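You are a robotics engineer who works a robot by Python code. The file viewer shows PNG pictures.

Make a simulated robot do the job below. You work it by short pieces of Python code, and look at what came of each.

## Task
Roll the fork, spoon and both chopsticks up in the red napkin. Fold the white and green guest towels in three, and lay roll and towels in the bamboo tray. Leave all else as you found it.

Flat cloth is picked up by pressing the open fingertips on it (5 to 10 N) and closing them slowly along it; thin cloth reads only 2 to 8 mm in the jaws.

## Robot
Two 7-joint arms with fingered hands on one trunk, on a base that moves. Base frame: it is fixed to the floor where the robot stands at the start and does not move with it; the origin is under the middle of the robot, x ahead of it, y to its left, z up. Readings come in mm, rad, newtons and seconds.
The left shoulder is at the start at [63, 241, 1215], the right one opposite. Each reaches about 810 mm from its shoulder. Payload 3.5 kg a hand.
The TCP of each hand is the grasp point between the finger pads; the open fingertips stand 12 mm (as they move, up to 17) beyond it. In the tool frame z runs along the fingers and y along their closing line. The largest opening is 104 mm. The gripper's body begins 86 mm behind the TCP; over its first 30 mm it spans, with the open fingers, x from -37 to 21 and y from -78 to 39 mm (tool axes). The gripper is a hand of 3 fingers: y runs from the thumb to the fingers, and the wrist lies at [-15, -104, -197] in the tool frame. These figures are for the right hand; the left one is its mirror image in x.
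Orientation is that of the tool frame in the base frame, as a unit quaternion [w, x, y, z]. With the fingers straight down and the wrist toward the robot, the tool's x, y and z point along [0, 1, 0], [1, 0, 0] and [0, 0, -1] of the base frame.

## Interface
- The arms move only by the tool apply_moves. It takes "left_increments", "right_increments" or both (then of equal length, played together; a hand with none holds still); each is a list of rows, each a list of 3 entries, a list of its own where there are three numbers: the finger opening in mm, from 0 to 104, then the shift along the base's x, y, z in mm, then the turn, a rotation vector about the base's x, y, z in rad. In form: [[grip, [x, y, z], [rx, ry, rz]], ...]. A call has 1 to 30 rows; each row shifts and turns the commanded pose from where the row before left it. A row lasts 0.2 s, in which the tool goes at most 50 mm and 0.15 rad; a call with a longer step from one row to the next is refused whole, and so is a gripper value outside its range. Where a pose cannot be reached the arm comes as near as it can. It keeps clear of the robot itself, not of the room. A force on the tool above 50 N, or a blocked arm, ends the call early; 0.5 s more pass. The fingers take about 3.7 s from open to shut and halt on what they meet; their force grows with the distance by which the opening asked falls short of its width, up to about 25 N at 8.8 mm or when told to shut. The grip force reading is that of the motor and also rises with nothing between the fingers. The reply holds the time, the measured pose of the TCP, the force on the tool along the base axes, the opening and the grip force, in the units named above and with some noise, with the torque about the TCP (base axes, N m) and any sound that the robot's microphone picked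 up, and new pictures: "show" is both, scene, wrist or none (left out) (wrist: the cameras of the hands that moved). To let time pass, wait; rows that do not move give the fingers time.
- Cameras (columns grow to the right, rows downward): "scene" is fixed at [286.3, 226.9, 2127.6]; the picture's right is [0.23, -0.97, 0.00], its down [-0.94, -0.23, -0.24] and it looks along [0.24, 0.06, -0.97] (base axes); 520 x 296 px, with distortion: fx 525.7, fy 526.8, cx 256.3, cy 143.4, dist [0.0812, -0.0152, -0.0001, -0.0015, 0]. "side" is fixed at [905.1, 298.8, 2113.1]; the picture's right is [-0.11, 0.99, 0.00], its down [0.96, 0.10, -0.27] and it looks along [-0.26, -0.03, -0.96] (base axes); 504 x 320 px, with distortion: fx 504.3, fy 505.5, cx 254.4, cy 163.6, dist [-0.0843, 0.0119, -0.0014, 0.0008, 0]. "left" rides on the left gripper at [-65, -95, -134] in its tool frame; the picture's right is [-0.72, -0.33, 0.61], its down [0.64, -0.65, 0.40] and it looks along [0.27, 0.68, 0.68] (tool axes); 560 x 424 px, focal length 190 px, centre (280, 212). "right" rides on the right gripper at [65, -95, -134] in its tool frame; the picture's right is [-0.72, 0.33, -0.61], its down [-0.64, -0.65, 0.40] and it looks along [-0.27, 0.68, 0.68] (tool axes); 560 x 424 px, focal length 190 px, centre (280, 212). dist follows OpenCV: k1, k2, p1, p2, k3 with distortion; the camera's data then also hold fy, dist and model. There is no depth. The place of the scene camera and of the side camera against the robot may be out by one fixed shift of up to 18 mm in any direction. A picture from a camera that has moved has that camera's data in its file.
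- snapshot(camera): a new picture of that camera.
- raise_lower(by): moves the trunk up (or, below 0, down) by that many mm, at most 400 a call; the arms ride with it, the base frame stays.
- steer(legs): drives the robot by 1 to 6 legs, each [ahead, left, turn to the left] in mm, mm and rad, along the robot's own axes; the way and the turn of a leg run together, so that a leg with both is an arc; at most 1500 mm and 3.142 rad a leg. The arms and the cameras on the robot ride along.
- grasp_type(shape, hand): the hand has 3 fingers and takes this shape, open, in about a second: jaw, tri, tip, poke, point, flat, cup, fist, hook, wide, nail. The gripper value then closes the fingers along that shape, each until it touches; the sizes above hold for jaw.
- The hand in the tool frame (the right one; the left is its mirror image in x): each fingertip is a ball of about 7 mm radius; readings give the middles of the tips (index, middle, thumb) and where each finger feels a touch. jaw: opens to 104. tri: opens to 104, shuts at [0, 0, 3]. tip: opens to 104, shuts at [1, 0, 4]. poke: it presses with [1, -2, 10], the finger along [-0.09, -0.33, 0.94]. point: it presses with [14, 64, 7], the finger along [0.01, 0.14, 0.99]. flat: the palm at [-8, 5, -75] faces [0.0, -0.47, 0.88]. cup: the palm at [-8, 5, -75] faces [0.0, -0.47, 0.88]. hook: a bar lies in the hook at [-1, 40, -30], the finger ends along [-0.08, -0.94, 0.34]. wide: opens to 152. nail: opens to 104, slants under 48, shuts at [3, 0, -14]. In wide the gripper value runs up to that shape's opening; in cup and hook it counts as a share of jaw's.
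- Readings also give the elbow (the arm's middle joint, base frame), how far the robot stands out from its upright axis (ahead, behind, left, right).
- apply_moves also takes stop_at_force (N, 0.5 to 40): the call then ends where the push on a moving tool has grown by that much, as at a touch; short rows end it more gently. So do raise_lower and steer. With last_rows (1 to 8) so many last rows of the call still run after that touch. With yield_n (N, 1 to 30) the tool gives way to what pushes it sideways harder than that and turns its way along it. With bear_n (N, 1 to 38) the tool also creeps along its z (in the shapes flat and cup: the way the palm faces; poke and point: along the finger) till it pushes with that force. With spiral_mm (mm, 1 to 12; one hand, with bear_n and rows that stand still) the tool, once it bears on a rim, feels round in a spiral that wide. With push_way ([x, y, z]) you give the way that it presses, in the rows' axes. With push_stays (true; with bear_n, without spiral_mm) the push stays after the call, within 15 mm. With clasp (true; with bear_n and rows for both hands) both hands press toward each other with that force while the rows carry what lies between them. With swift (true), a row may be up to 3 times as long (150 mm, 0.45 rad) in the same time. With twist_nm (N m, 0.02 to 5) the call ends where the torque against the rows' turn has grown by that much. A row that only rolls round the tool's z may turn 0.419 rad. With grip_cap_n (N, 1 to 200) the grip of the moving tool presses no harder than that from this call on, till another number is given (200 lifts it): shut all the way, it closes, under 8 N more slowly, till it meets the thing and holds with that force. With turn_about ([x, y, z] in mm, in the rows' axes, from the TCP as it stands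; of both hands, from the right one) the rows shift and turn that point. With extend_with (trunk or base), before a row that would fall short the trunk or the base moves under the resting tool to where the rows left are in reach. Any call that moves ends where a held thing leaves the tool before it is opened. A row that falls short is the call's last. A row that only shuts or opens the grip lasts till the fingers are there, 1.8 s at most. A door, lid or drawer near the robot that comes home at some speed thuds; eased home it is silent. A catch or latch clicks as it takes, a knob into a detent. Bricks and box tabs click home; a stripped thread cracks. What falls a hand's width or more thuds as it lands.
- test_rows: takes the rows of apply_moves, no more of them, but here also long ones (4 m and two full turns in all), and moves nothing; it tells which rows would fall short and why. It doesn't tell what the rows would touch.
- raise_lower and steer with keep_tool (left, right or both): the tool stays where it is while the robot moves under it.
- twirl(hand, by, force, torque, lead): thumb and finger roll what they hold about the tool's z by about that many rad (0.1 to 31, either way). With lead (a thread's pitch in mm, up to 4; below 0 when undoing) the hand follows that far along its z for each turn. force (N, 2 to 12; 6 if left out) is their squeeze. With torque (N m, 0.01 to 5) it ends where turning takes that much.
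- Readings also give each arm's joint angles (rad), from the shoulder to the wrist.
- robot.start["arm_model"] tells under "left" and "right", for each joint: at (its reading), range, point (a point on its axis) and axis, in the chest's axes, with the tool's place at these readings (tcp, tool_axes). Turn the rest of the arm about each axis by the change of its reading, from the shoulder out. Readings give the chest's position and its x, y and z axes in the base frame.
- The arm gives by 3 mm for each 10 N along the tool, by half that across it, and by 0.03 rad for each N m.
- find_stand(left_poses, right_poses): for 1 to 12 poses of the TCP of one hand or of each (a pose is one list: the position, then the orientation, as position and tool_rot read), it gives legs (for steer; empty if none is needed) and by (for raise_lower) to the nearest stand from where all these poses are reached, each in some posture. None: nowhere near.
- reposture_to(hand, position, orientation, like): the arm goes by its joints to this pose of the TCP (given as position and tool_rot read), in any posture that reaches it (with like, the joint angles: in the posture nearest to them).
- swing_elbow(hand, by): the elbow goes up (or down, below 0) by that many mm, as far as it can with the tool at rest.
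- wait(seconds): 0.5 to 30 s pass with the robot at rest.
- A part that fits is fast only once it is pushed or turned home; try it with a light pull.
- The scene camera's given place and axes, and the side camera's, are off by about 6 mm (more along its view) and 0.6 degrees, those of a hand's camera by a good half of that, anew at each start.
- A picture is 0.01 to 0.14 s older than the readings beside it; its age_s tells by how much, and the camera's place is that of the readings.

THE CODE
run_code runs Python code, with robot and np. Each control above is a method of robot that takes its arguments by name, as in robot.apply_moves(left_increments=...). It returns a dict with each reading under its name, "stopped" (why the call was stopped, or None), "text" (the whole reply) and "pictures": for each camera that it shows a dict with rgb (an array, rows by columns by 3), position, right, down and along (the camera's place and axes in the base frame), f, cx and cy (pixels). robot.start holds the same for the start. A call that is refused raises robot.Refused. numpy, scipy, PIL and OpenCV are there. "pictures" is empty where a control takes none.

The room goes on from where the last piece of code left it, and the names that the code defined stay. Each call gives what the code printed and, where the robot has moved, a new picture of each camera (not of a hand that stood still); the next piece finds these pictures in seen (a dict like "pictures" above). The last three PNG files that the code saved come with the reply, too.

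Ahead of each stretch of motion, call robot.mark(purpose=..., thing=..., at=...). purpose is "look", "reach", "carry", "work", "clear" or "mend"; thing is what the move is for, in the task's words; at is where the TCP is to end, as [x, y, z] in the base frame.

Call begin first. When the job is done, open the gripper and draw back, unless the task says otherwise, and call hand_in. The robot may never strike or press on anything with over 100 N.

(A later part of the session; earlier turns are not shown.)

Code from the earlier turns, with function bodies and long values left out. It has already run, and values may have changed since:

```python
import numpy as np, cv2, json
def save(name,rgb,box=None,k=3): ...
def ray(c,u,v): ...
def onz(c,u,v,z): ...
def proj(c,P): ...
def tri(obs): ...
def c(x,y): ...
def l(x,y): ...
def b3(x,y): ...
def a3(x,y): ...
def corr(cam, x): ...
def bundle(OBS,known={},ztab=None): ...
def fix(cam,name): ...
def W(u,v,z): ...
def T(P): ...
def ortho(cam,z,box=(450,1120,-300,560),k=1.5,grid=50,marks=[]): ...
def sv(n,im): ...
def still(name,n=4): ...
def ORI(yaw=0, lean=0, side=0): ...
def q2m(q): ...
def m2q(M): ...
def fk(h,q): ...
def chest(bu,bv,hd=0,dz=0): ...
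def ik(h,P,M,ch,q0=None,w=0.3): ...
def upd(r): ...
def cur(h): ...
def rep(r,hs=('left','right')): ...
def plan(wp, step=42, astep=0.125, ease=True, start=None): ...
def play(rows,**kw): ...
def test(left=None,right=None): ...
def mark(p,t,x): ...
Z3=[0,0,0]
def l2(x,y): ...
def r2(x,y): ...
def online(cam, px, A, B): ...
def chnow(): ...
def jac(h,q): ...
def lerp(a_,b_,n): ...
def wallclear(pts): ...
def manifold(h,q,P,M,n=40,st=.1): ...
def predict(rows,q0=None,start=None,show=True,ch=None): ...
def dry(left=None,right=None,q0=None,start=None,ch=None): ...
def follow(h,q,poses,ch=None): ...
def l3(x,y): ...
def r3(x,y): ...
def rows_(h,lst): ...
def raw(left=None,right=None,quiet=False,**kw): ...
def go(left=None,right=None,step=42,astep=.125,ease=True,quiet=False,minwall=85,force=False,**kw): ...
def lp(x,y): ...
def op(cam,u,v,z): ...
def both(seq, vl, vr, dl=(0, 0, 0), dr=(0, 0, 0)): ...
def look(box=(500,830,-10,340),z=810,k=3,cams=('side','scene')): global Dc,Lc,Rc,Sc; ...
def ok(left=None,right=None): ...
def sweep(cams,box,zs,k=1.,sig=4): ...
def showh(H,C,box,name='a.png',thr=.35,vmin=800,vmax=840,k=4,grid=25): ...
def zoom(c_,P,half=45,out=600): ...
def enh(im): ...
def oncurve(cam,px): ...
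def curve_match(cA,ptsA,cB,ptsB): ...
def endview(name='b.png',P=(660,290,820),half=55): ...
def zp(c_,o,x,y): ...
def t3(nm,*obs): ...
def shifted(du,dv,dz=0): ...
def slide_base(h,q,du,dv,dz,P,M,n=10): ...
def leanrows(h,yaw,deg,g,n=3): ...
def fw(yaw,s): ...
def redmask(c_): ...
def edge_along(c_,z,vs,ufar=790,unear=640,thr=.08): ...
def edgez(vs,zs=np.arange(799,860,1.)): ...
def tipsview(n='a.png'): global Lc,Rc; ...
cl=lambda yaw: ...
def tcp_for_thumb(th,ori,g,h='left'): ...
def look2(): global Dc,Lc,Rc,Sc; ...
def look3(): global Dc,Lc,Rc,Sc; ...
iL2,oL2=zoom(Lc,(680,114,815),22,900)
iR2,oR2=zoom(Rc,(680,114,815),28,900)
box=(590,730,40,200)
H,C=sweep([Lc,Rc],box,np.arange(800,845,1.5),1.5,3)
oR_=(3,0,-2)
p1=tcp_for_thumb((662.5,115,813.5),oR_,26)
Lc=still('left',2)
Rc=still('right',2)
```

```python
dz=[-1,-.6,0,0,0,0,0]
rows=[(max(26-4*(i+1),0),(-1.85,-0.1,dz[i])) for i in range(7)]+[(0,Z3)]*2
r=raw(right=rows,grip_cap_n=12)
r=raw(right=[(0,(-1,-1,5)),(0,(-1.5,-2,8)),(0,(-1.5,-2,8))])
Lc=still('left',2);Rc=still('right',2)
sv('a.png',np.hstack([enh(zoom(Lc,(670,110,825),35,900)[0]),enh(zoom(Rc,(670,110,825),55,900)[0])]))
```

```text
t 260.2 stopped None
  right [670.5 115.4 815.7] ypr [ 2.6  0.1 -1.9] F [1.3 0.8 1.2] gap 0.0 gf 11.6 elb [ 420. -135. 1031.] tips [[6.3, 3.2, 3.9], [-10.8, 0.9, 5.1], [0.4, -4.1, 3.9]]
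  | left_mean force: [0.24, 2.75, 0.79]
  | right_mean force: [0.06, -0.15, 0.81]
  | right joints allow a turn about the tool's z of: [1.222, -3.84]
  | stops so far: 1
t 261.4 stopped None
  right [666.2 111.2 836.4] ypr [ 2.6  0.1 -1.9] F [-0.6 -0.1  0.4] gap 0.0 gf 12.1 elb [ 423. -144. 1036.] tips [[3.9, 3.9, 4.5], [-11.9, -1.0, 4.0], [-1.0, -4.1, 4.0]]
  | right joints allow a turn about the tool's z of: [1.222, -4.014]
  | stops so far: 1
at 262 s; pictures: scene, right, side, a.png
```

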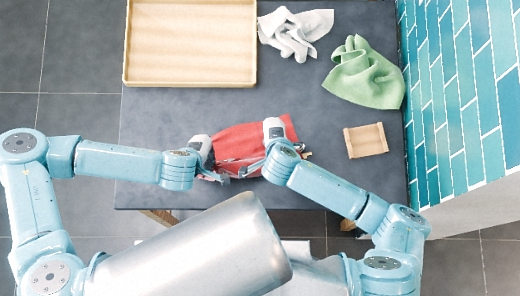

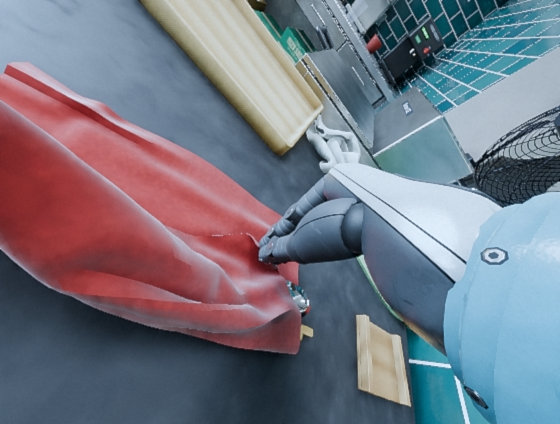

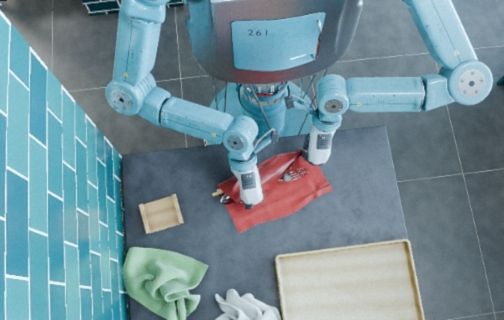

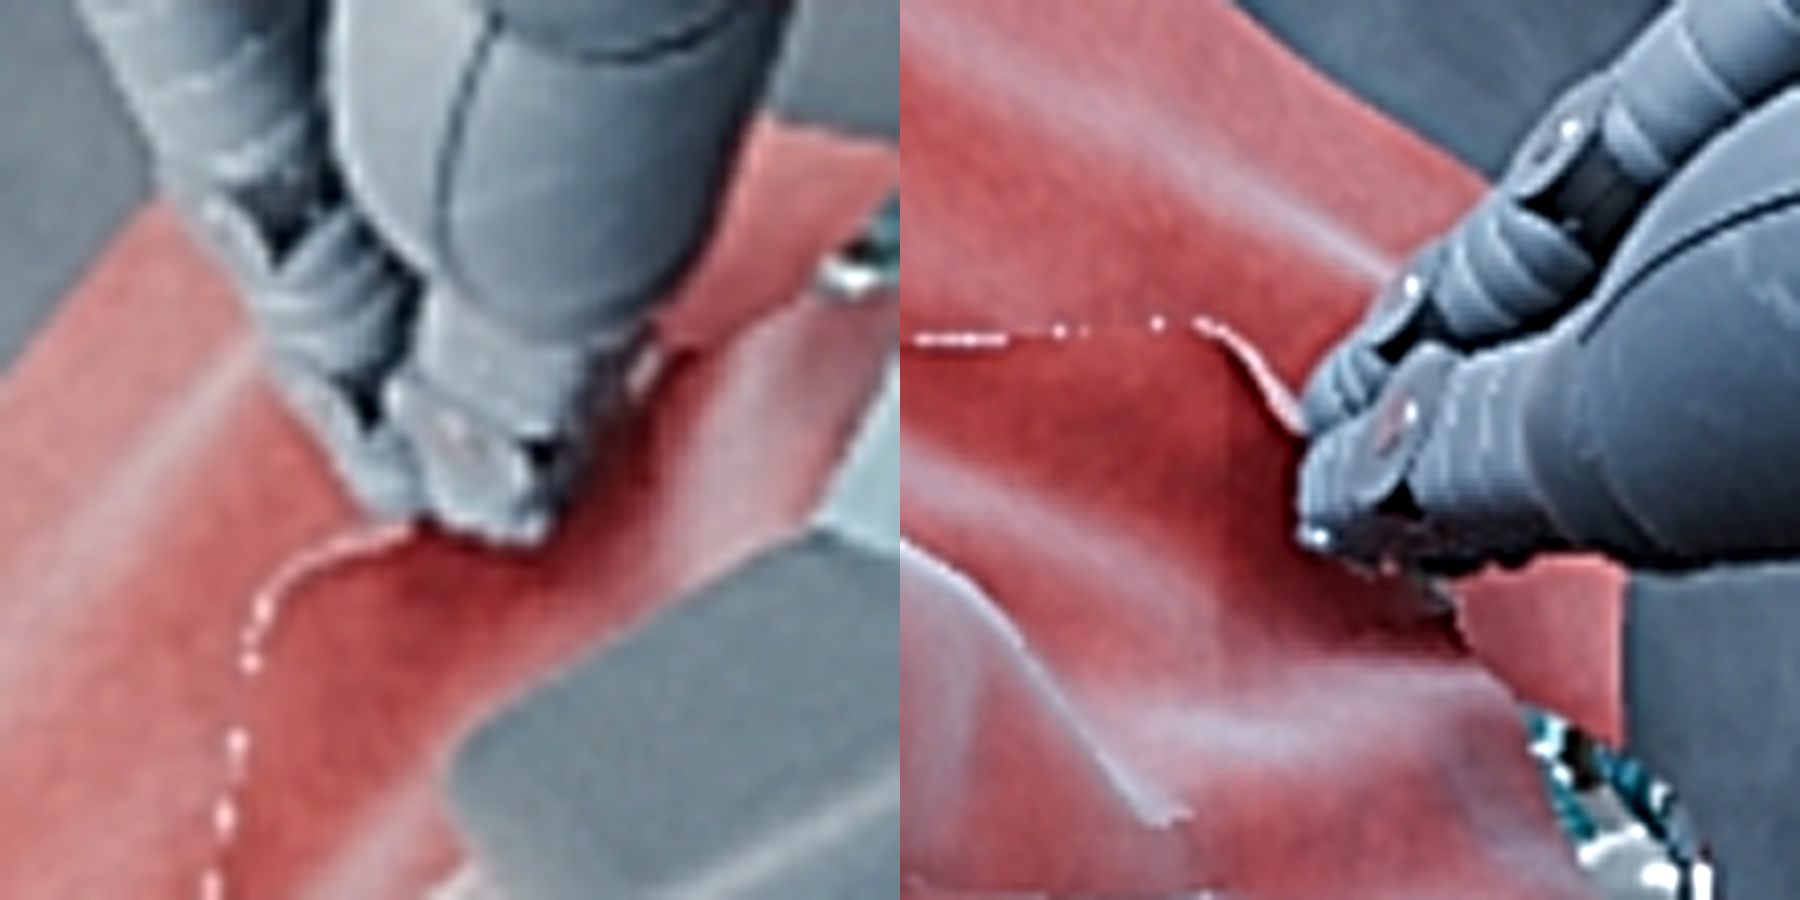

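```python
mark('mend','red napkin',(628,58,892))
r=go(right=[((652,85,870),(-5,5,-4),0),((628,58,892),(-9,10,-5),0)],step=14)
look3()
```

```text
pred right wall 100 err 0.2 minelbz 1037 minwrz 1042 lim j5 0.24 elb [ 422. -165. 1045.] q [ 0.43  0.5  -0.93  2.11  0.14 -1.76  1.1 ]
t 263.7 stopped None
  right [628.6  57.5 891.9] ypr [-9.1  9.8 -4.9] F [-0.5  0.3  0.4] gap 0.0 gf 12.2 elb [ 420. -164. 1044.] tips [[3.9, 3.9, 4.5], [-12.0, -0.5, 4.6], [-1.0, -4.1, 4.0]]
  | right joints allow a turn about the tool's z of: [0.349, -4.189]
  | stops so far: 1
at 265 s; pictures: scene, right, side, a.png, b.png, c.png
```

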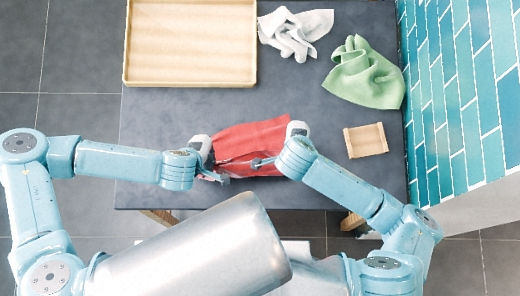

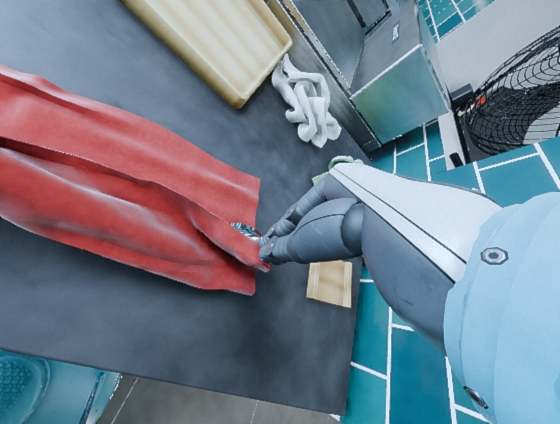

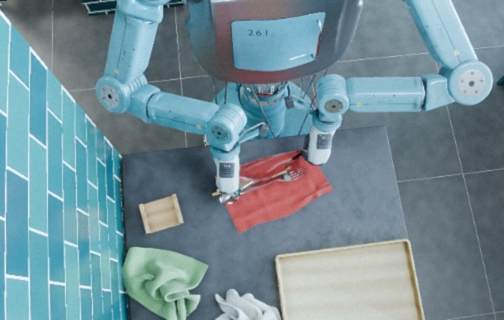

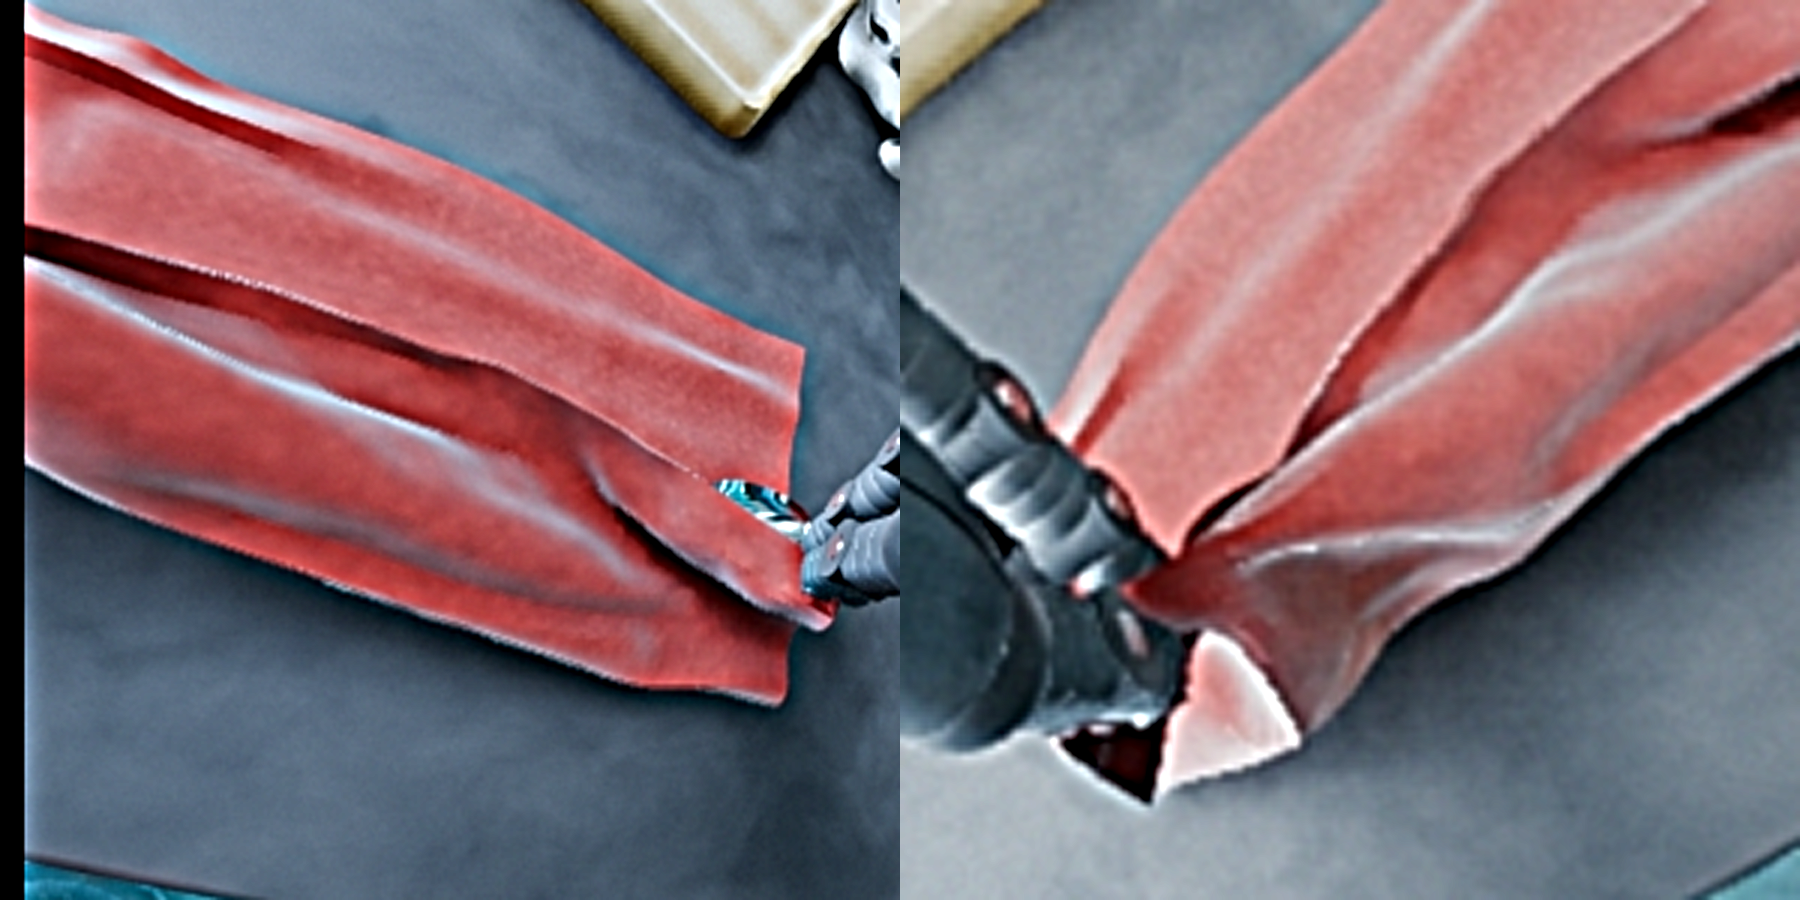

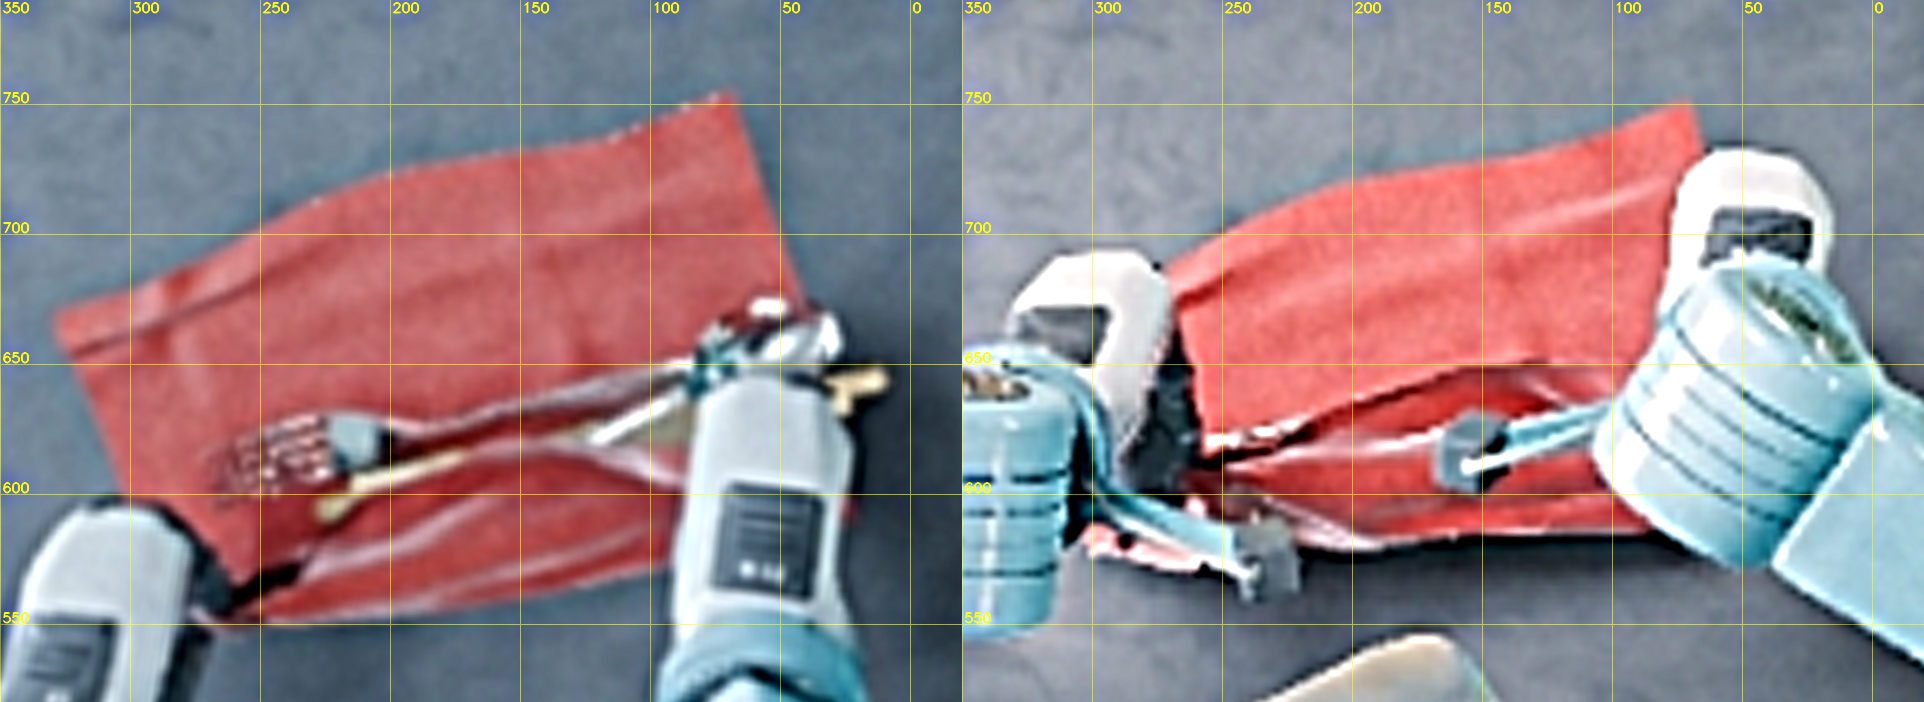

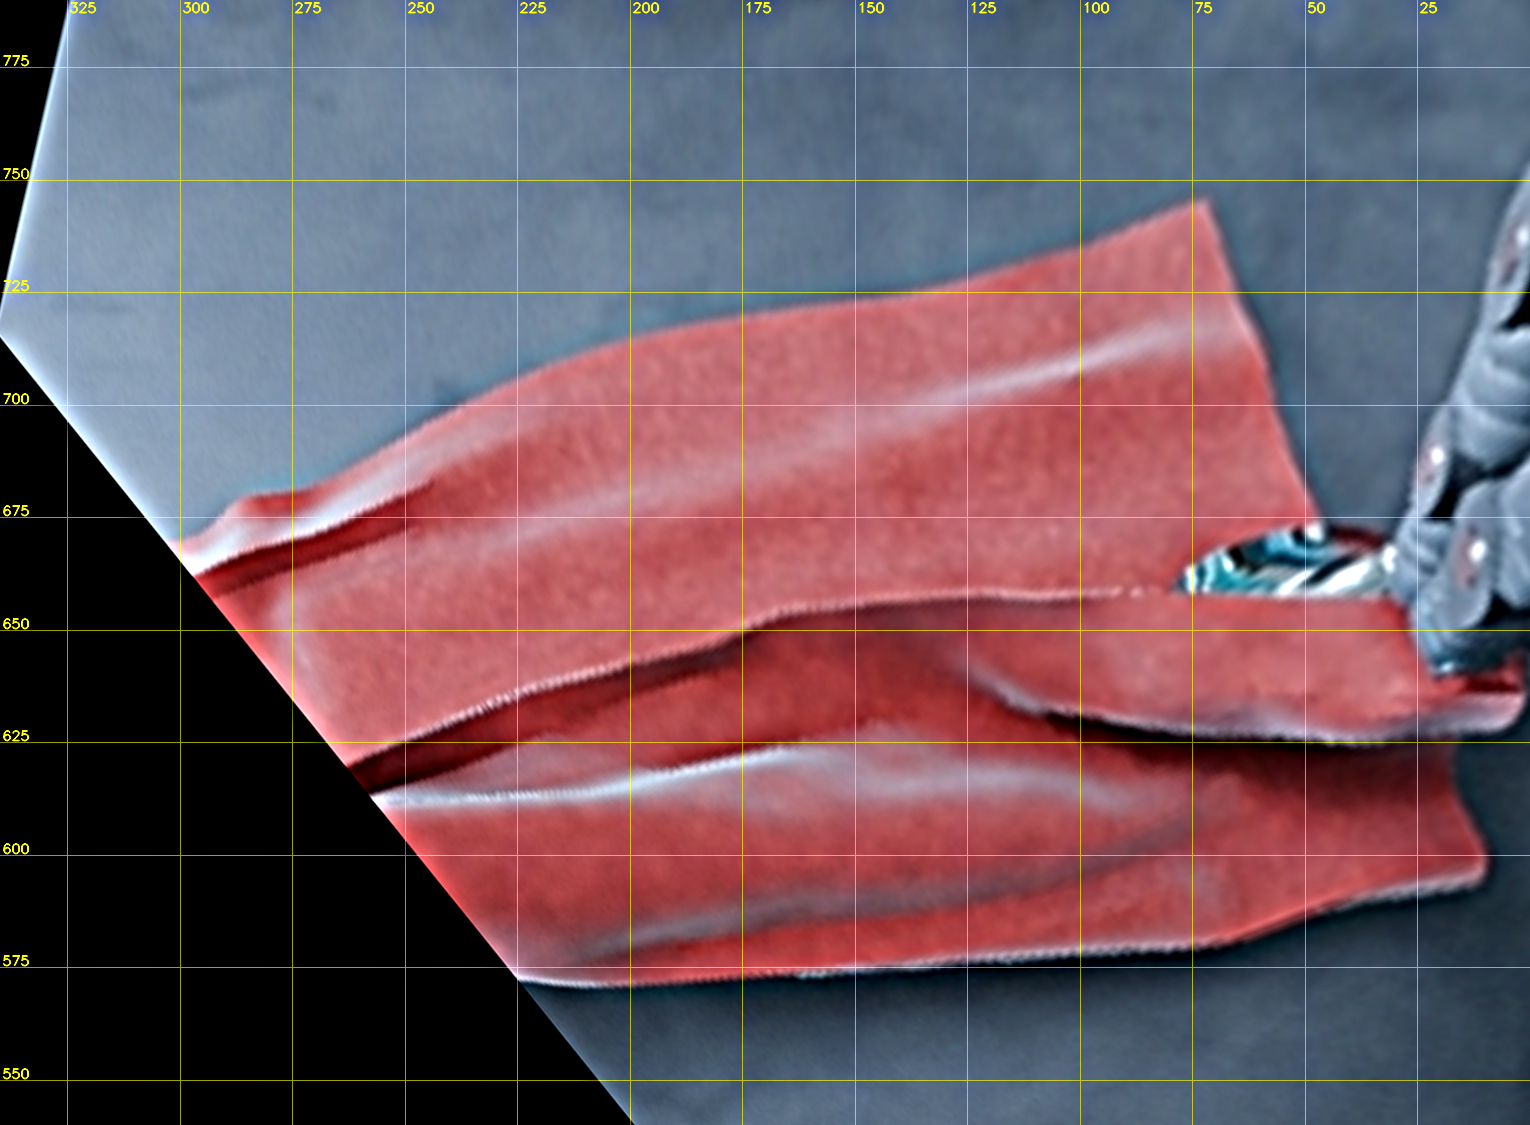

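```python
L=[((545,258,905),(0,20,-8),0),((505,252,885),(0,26,-8),0),((478,248,855),(0,30,-8),0)]
R=[((585,30,895),(-9,12,-4),0),((545,12,865),(-9,14,-2),0),((518,4,822),(-9,14,0),0)]
rows=plan(dict(left=L,right=R),20,.125,True);pr=predict(rows,show=True)
print(len(rows['left_increments']),robot.test_rows(**rows)['text'])
```

```text
pred left wall 529 err 0.3 minelbz 1116 minwrz 1075 lim j3 0.26 elb [ 518.  565. 1116.] q [ 0.95  0.51 -1.79  2.18  0.61 -1.41  1.86]
  pred right wall 101 err 0.2 minelbz 1045 minwrz 1039 lim j3 0.19 elb [ 319. -241. 1070.] q [ 0.04  0.8  -0.91  2.25  0.05 -1.42  1.26]
10 every row is in reach
left fingertips at the last pose, as now bent (base frame): [[411.0, 345.0, 849.0], [404.0, 361.0, 849.0], [400.0, 349.0, 856.0]]
right fingertips at the last pose, as now bent (base frame): [[506.0, 128.0, 817.0], [502.0, 111.0, 819.0], [498.0, 122.0, 819.0]]
at 265 s; pictures: scene, side
```

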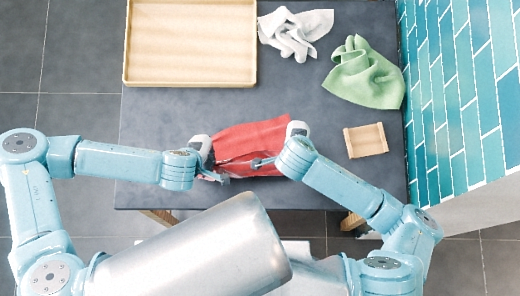

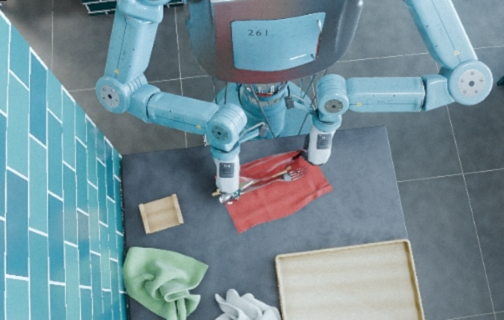

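```python
L=[((545,248,905),(0,20,-8),0),((505,234,885),(0,26,-8),0),((476,226,852),(0,28,-8),0)]
R=[((585,38,895),(-9,12,-4),0),((545,23,865),(-9,14,-2),0),((516,14,826),(-9,14,0),0)]
mark('mend','red napkin',(476,226,852))
r=go(left=L,right=R,step=20)
look((440,790,-30,350),805,2.4)
```

```text
pred left wall 507 err 0.3 minelbz 1106 minwrz 1072 lim j3 0.28 elb [ 522.  542. 1106.] q [ 0.93  0.43 -1.8   2.14  0.56 -1.45  1.9 ]
  pred right wall 102 err 0.2 minelbz 1044 minwrz 1043 lim j3 0.20 elb [ 321. -234. 1064.] q [ 0.05  0.78 -0.93  2.26  0.04 -1.46  1.26]
t 266.8 stopped None
  left [475.9 226.4 851.7] ypr [ 0.2 27.6 -8. ] F [1.1 4.4 1.4] gap 0.0 gf 12.4 elb [ 524.  542. 1107.] tips [[-6.4, 4.0, 4.8], [11.0, 2.0, 5.5], [0.9, -8.5, 3.9]]
  right [516.1  13.9 825.9] ypr [-8.6 14.2 -0.2] F [-0.7  0.3  0.9] gap 0.0 gf 11.8 elb [ 324. -235. 1064.] tips [[3.9, 3.9, 4.5], [-11.7, 0.2, 5.6], [-1.0, -4.1, 4.0]]
  | left joints allow a turn about the tool's z of: [1.396, -1.396]
  | right joints allow a turn about the tool's z of: [1.047, -4.712]
  | stops so far: 1
at 267 s; pictures: scene, right, left, side, a.png, b.png, c.png
```

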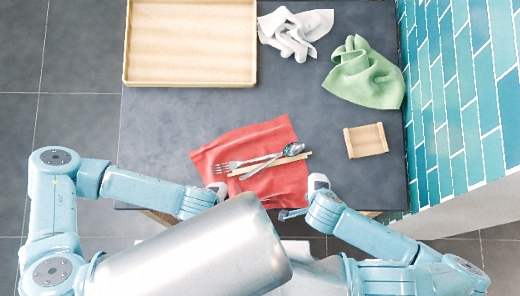

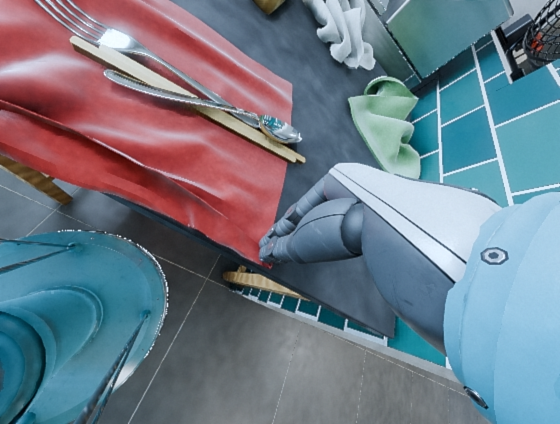

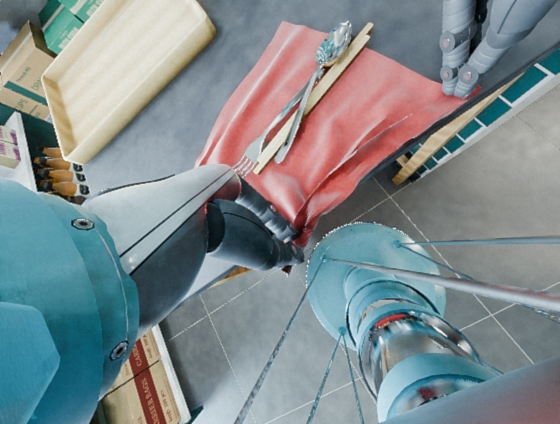

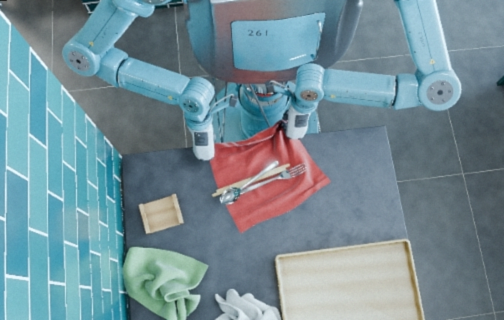

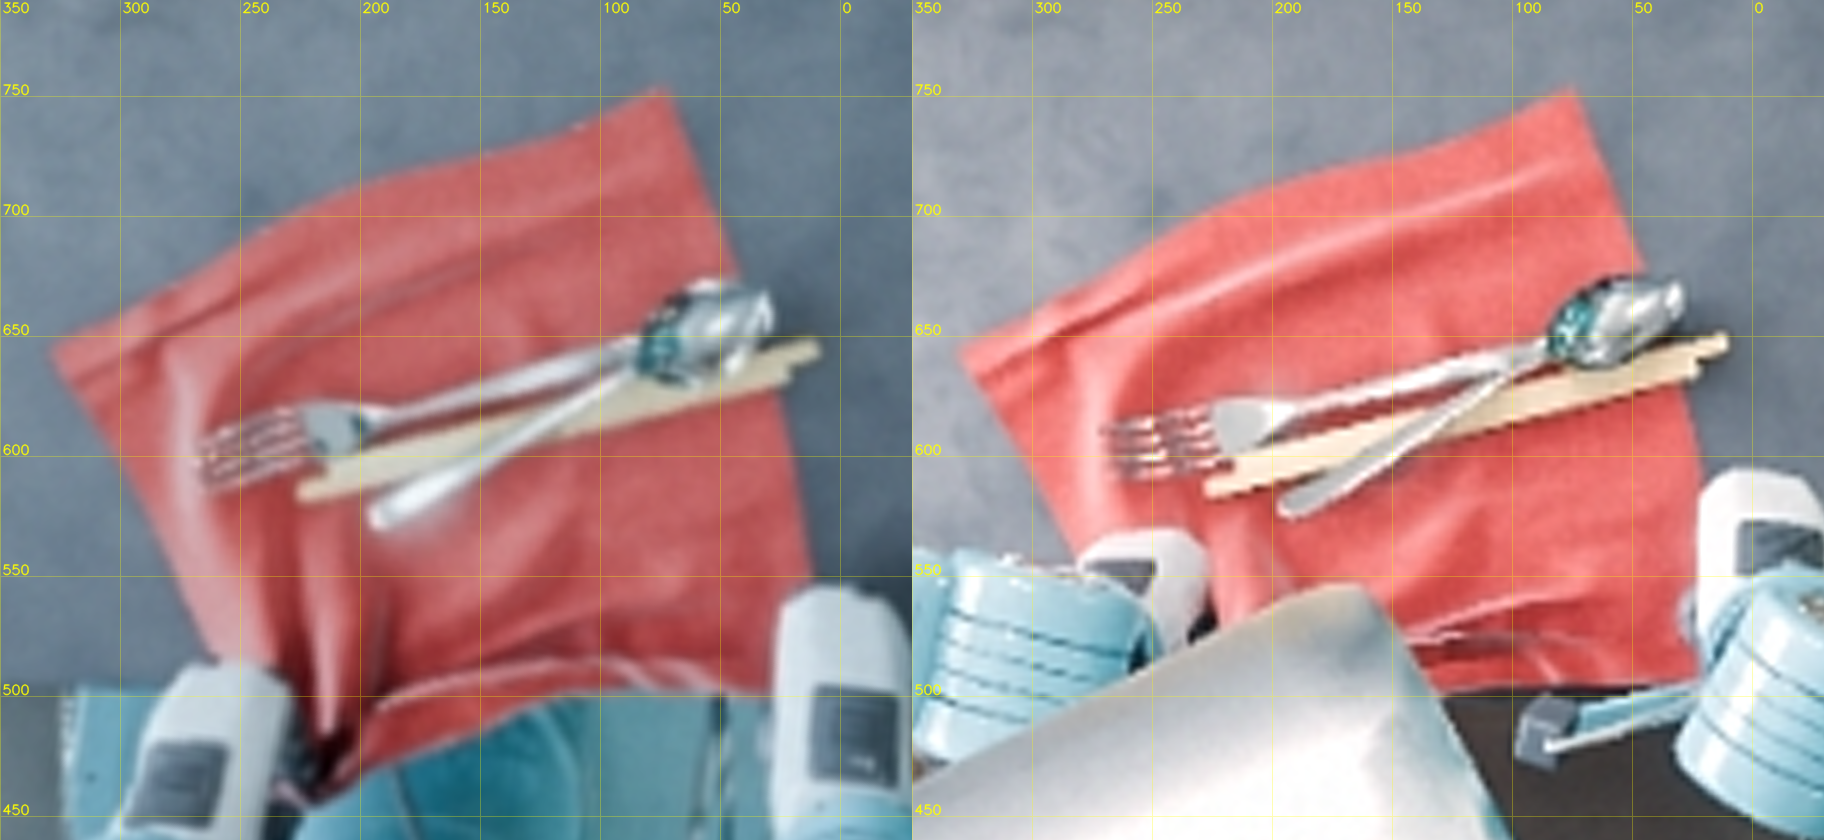

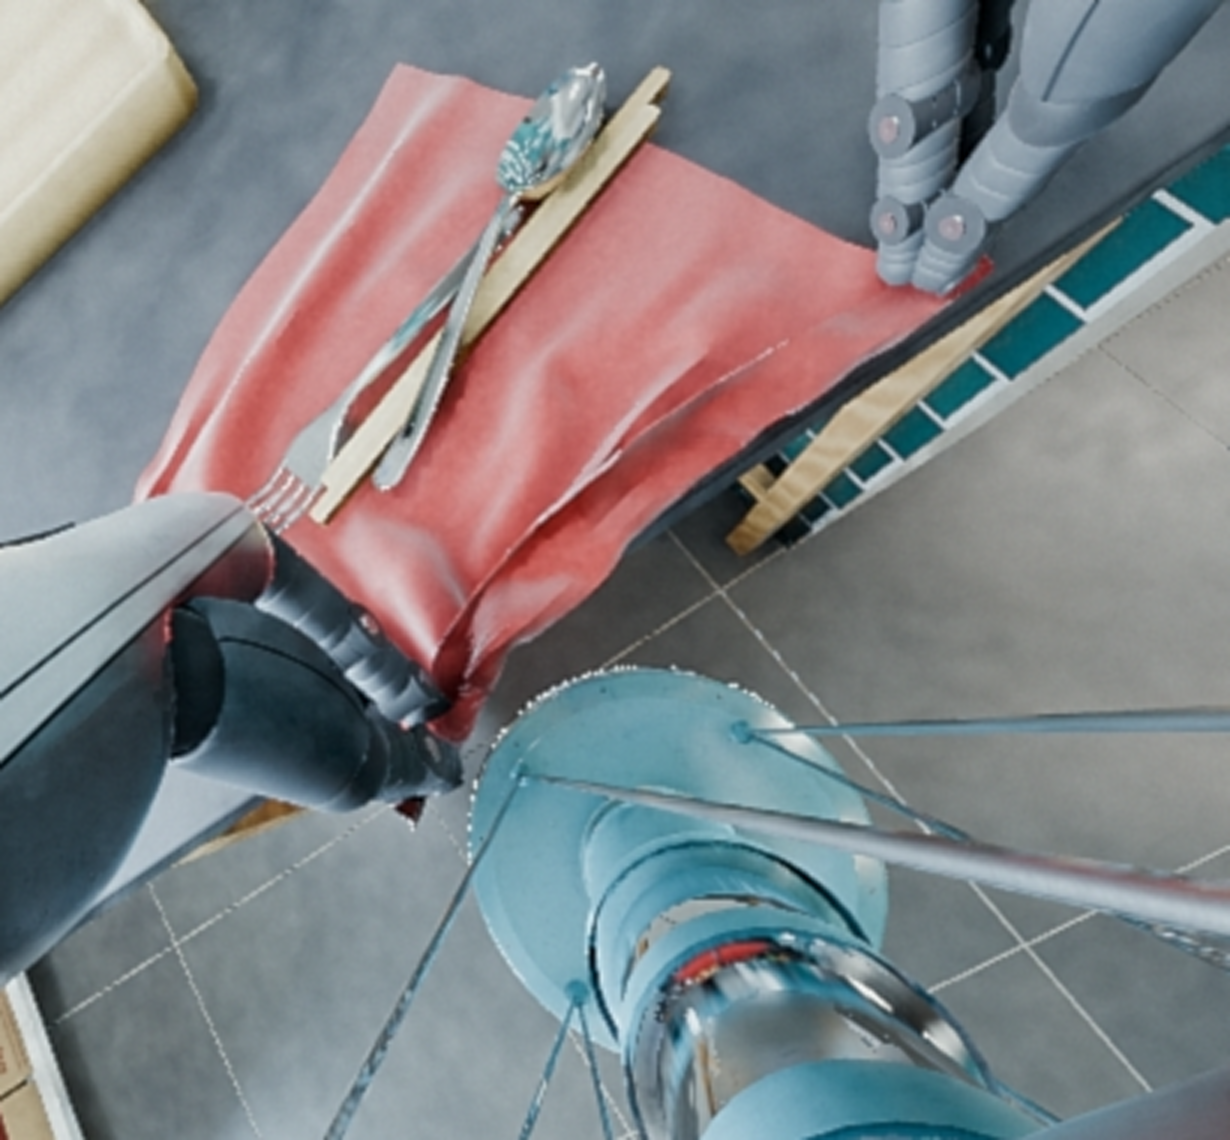

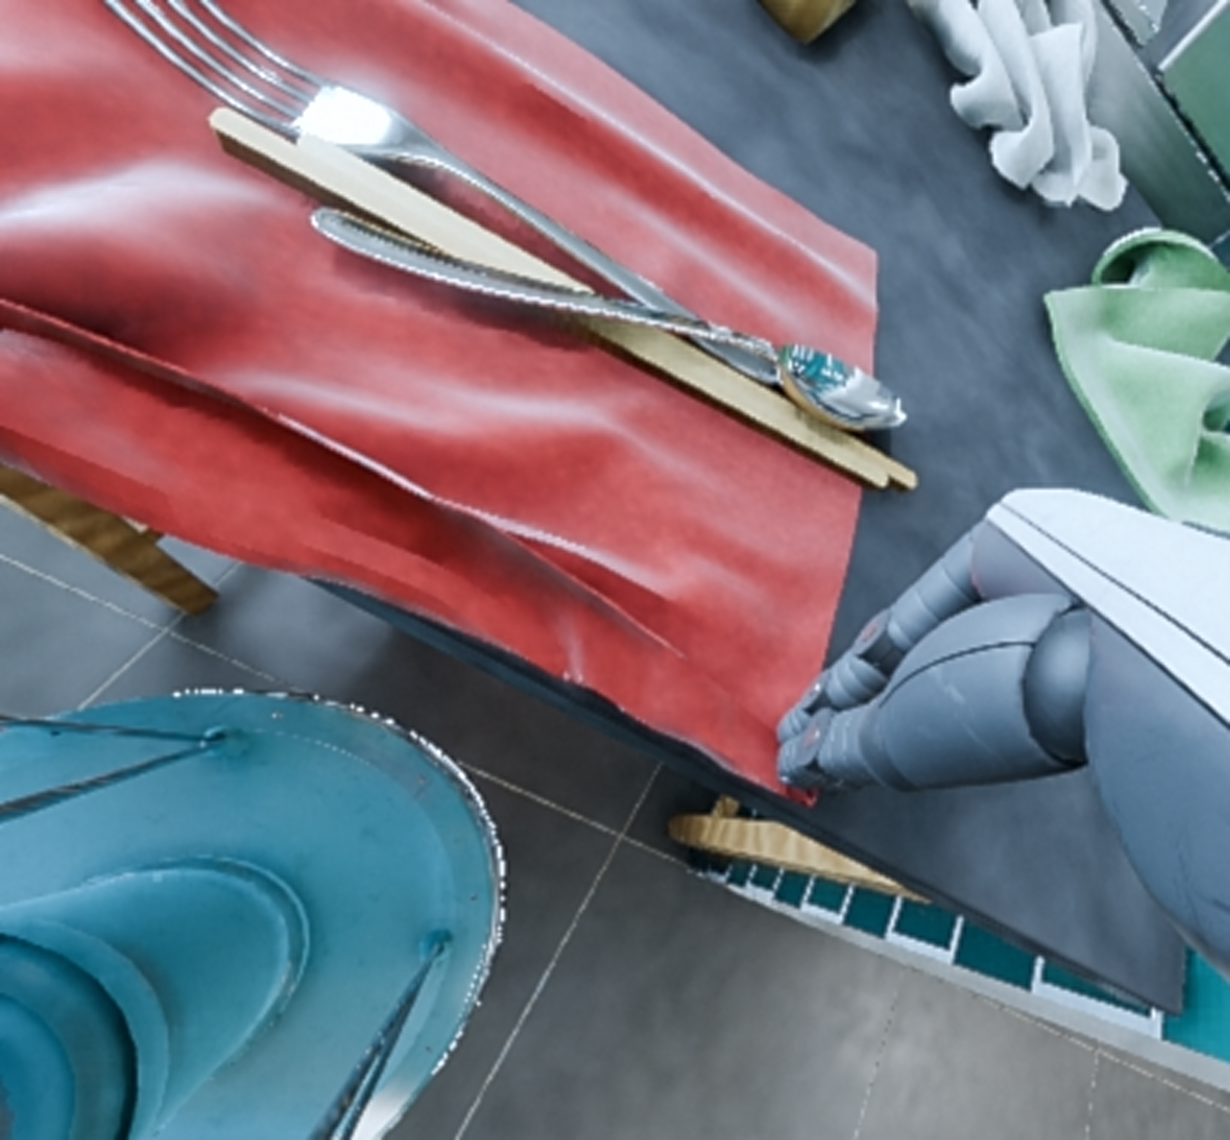

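```python
mark('clear','red napkin',(540,10,870))
r=raw(left=[(6,(1,1,-4)),(12,(1,1,-4)),(18,(0,0,-3)),(24,Z3),(24,Z3)],right=[(6,(-1,0,-3)),(12,(-1,0,-2)),(18,Z3),(18,Z3),(18,Z3)],quiet=True)
r=go(left=[((486,232,880),(0,24,-8),26),((540,270,905),(5,12,-8),26)],right=[((519,10,850),(-8,12,-2),18),((560,-2,872),(-5,6,-4),12)],step=30)
look((440,790,-30,350),805,2.4)
```

```text
pred left wall 510 err 0.2 minelbz 1110 minwrz 1079 lim j3 0.17 elb [ 529.  580. 1141.] q [ 1.05  0.57 -1.81  2.34  0.38 -1.6   1.99]
  pred right wall 126 err 0.3 minelbz 1065 minwrz 1051 lim j3 0.14 elb [ 344. -243. 1073.] q [ 0.15  0.81 -0.92  2.35  0.01 -1.54  1.17]
t 270.0 stopped None
  left [540.3 270.6 904.7] ypr [ 4.9 12.2 -7.9] F [-0.1  2.   0.8] gap 27.0 gf 0.1 elb [ 529.  581. 1141.] tips [[-6.1, 20.6, 4.0], [10.6, 20.1, 3.9], [0.4, -20.9, 3.5]]
  right [560.7  -1.8 871.8] ypr [-5.4  5.6 -3.8] F [-0.9  0.5  0.8] gap 12.7 gf 0.0 elb [ 344. -243. 1074.] tips [[6.7, 12.9, 3.2], [-10.8, 13.4, 4.2], [0.0, -14.2, 3.7]]
  | left joints allow a turn about the tool's z of: [1.571, -1.047]
  | right joints allow a turn about the tool's z of: [1.047, -4.887]
  | stops so far: 1
at 270 s; pictures: scene, right, left, side, a.png, b.png, c.png
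```

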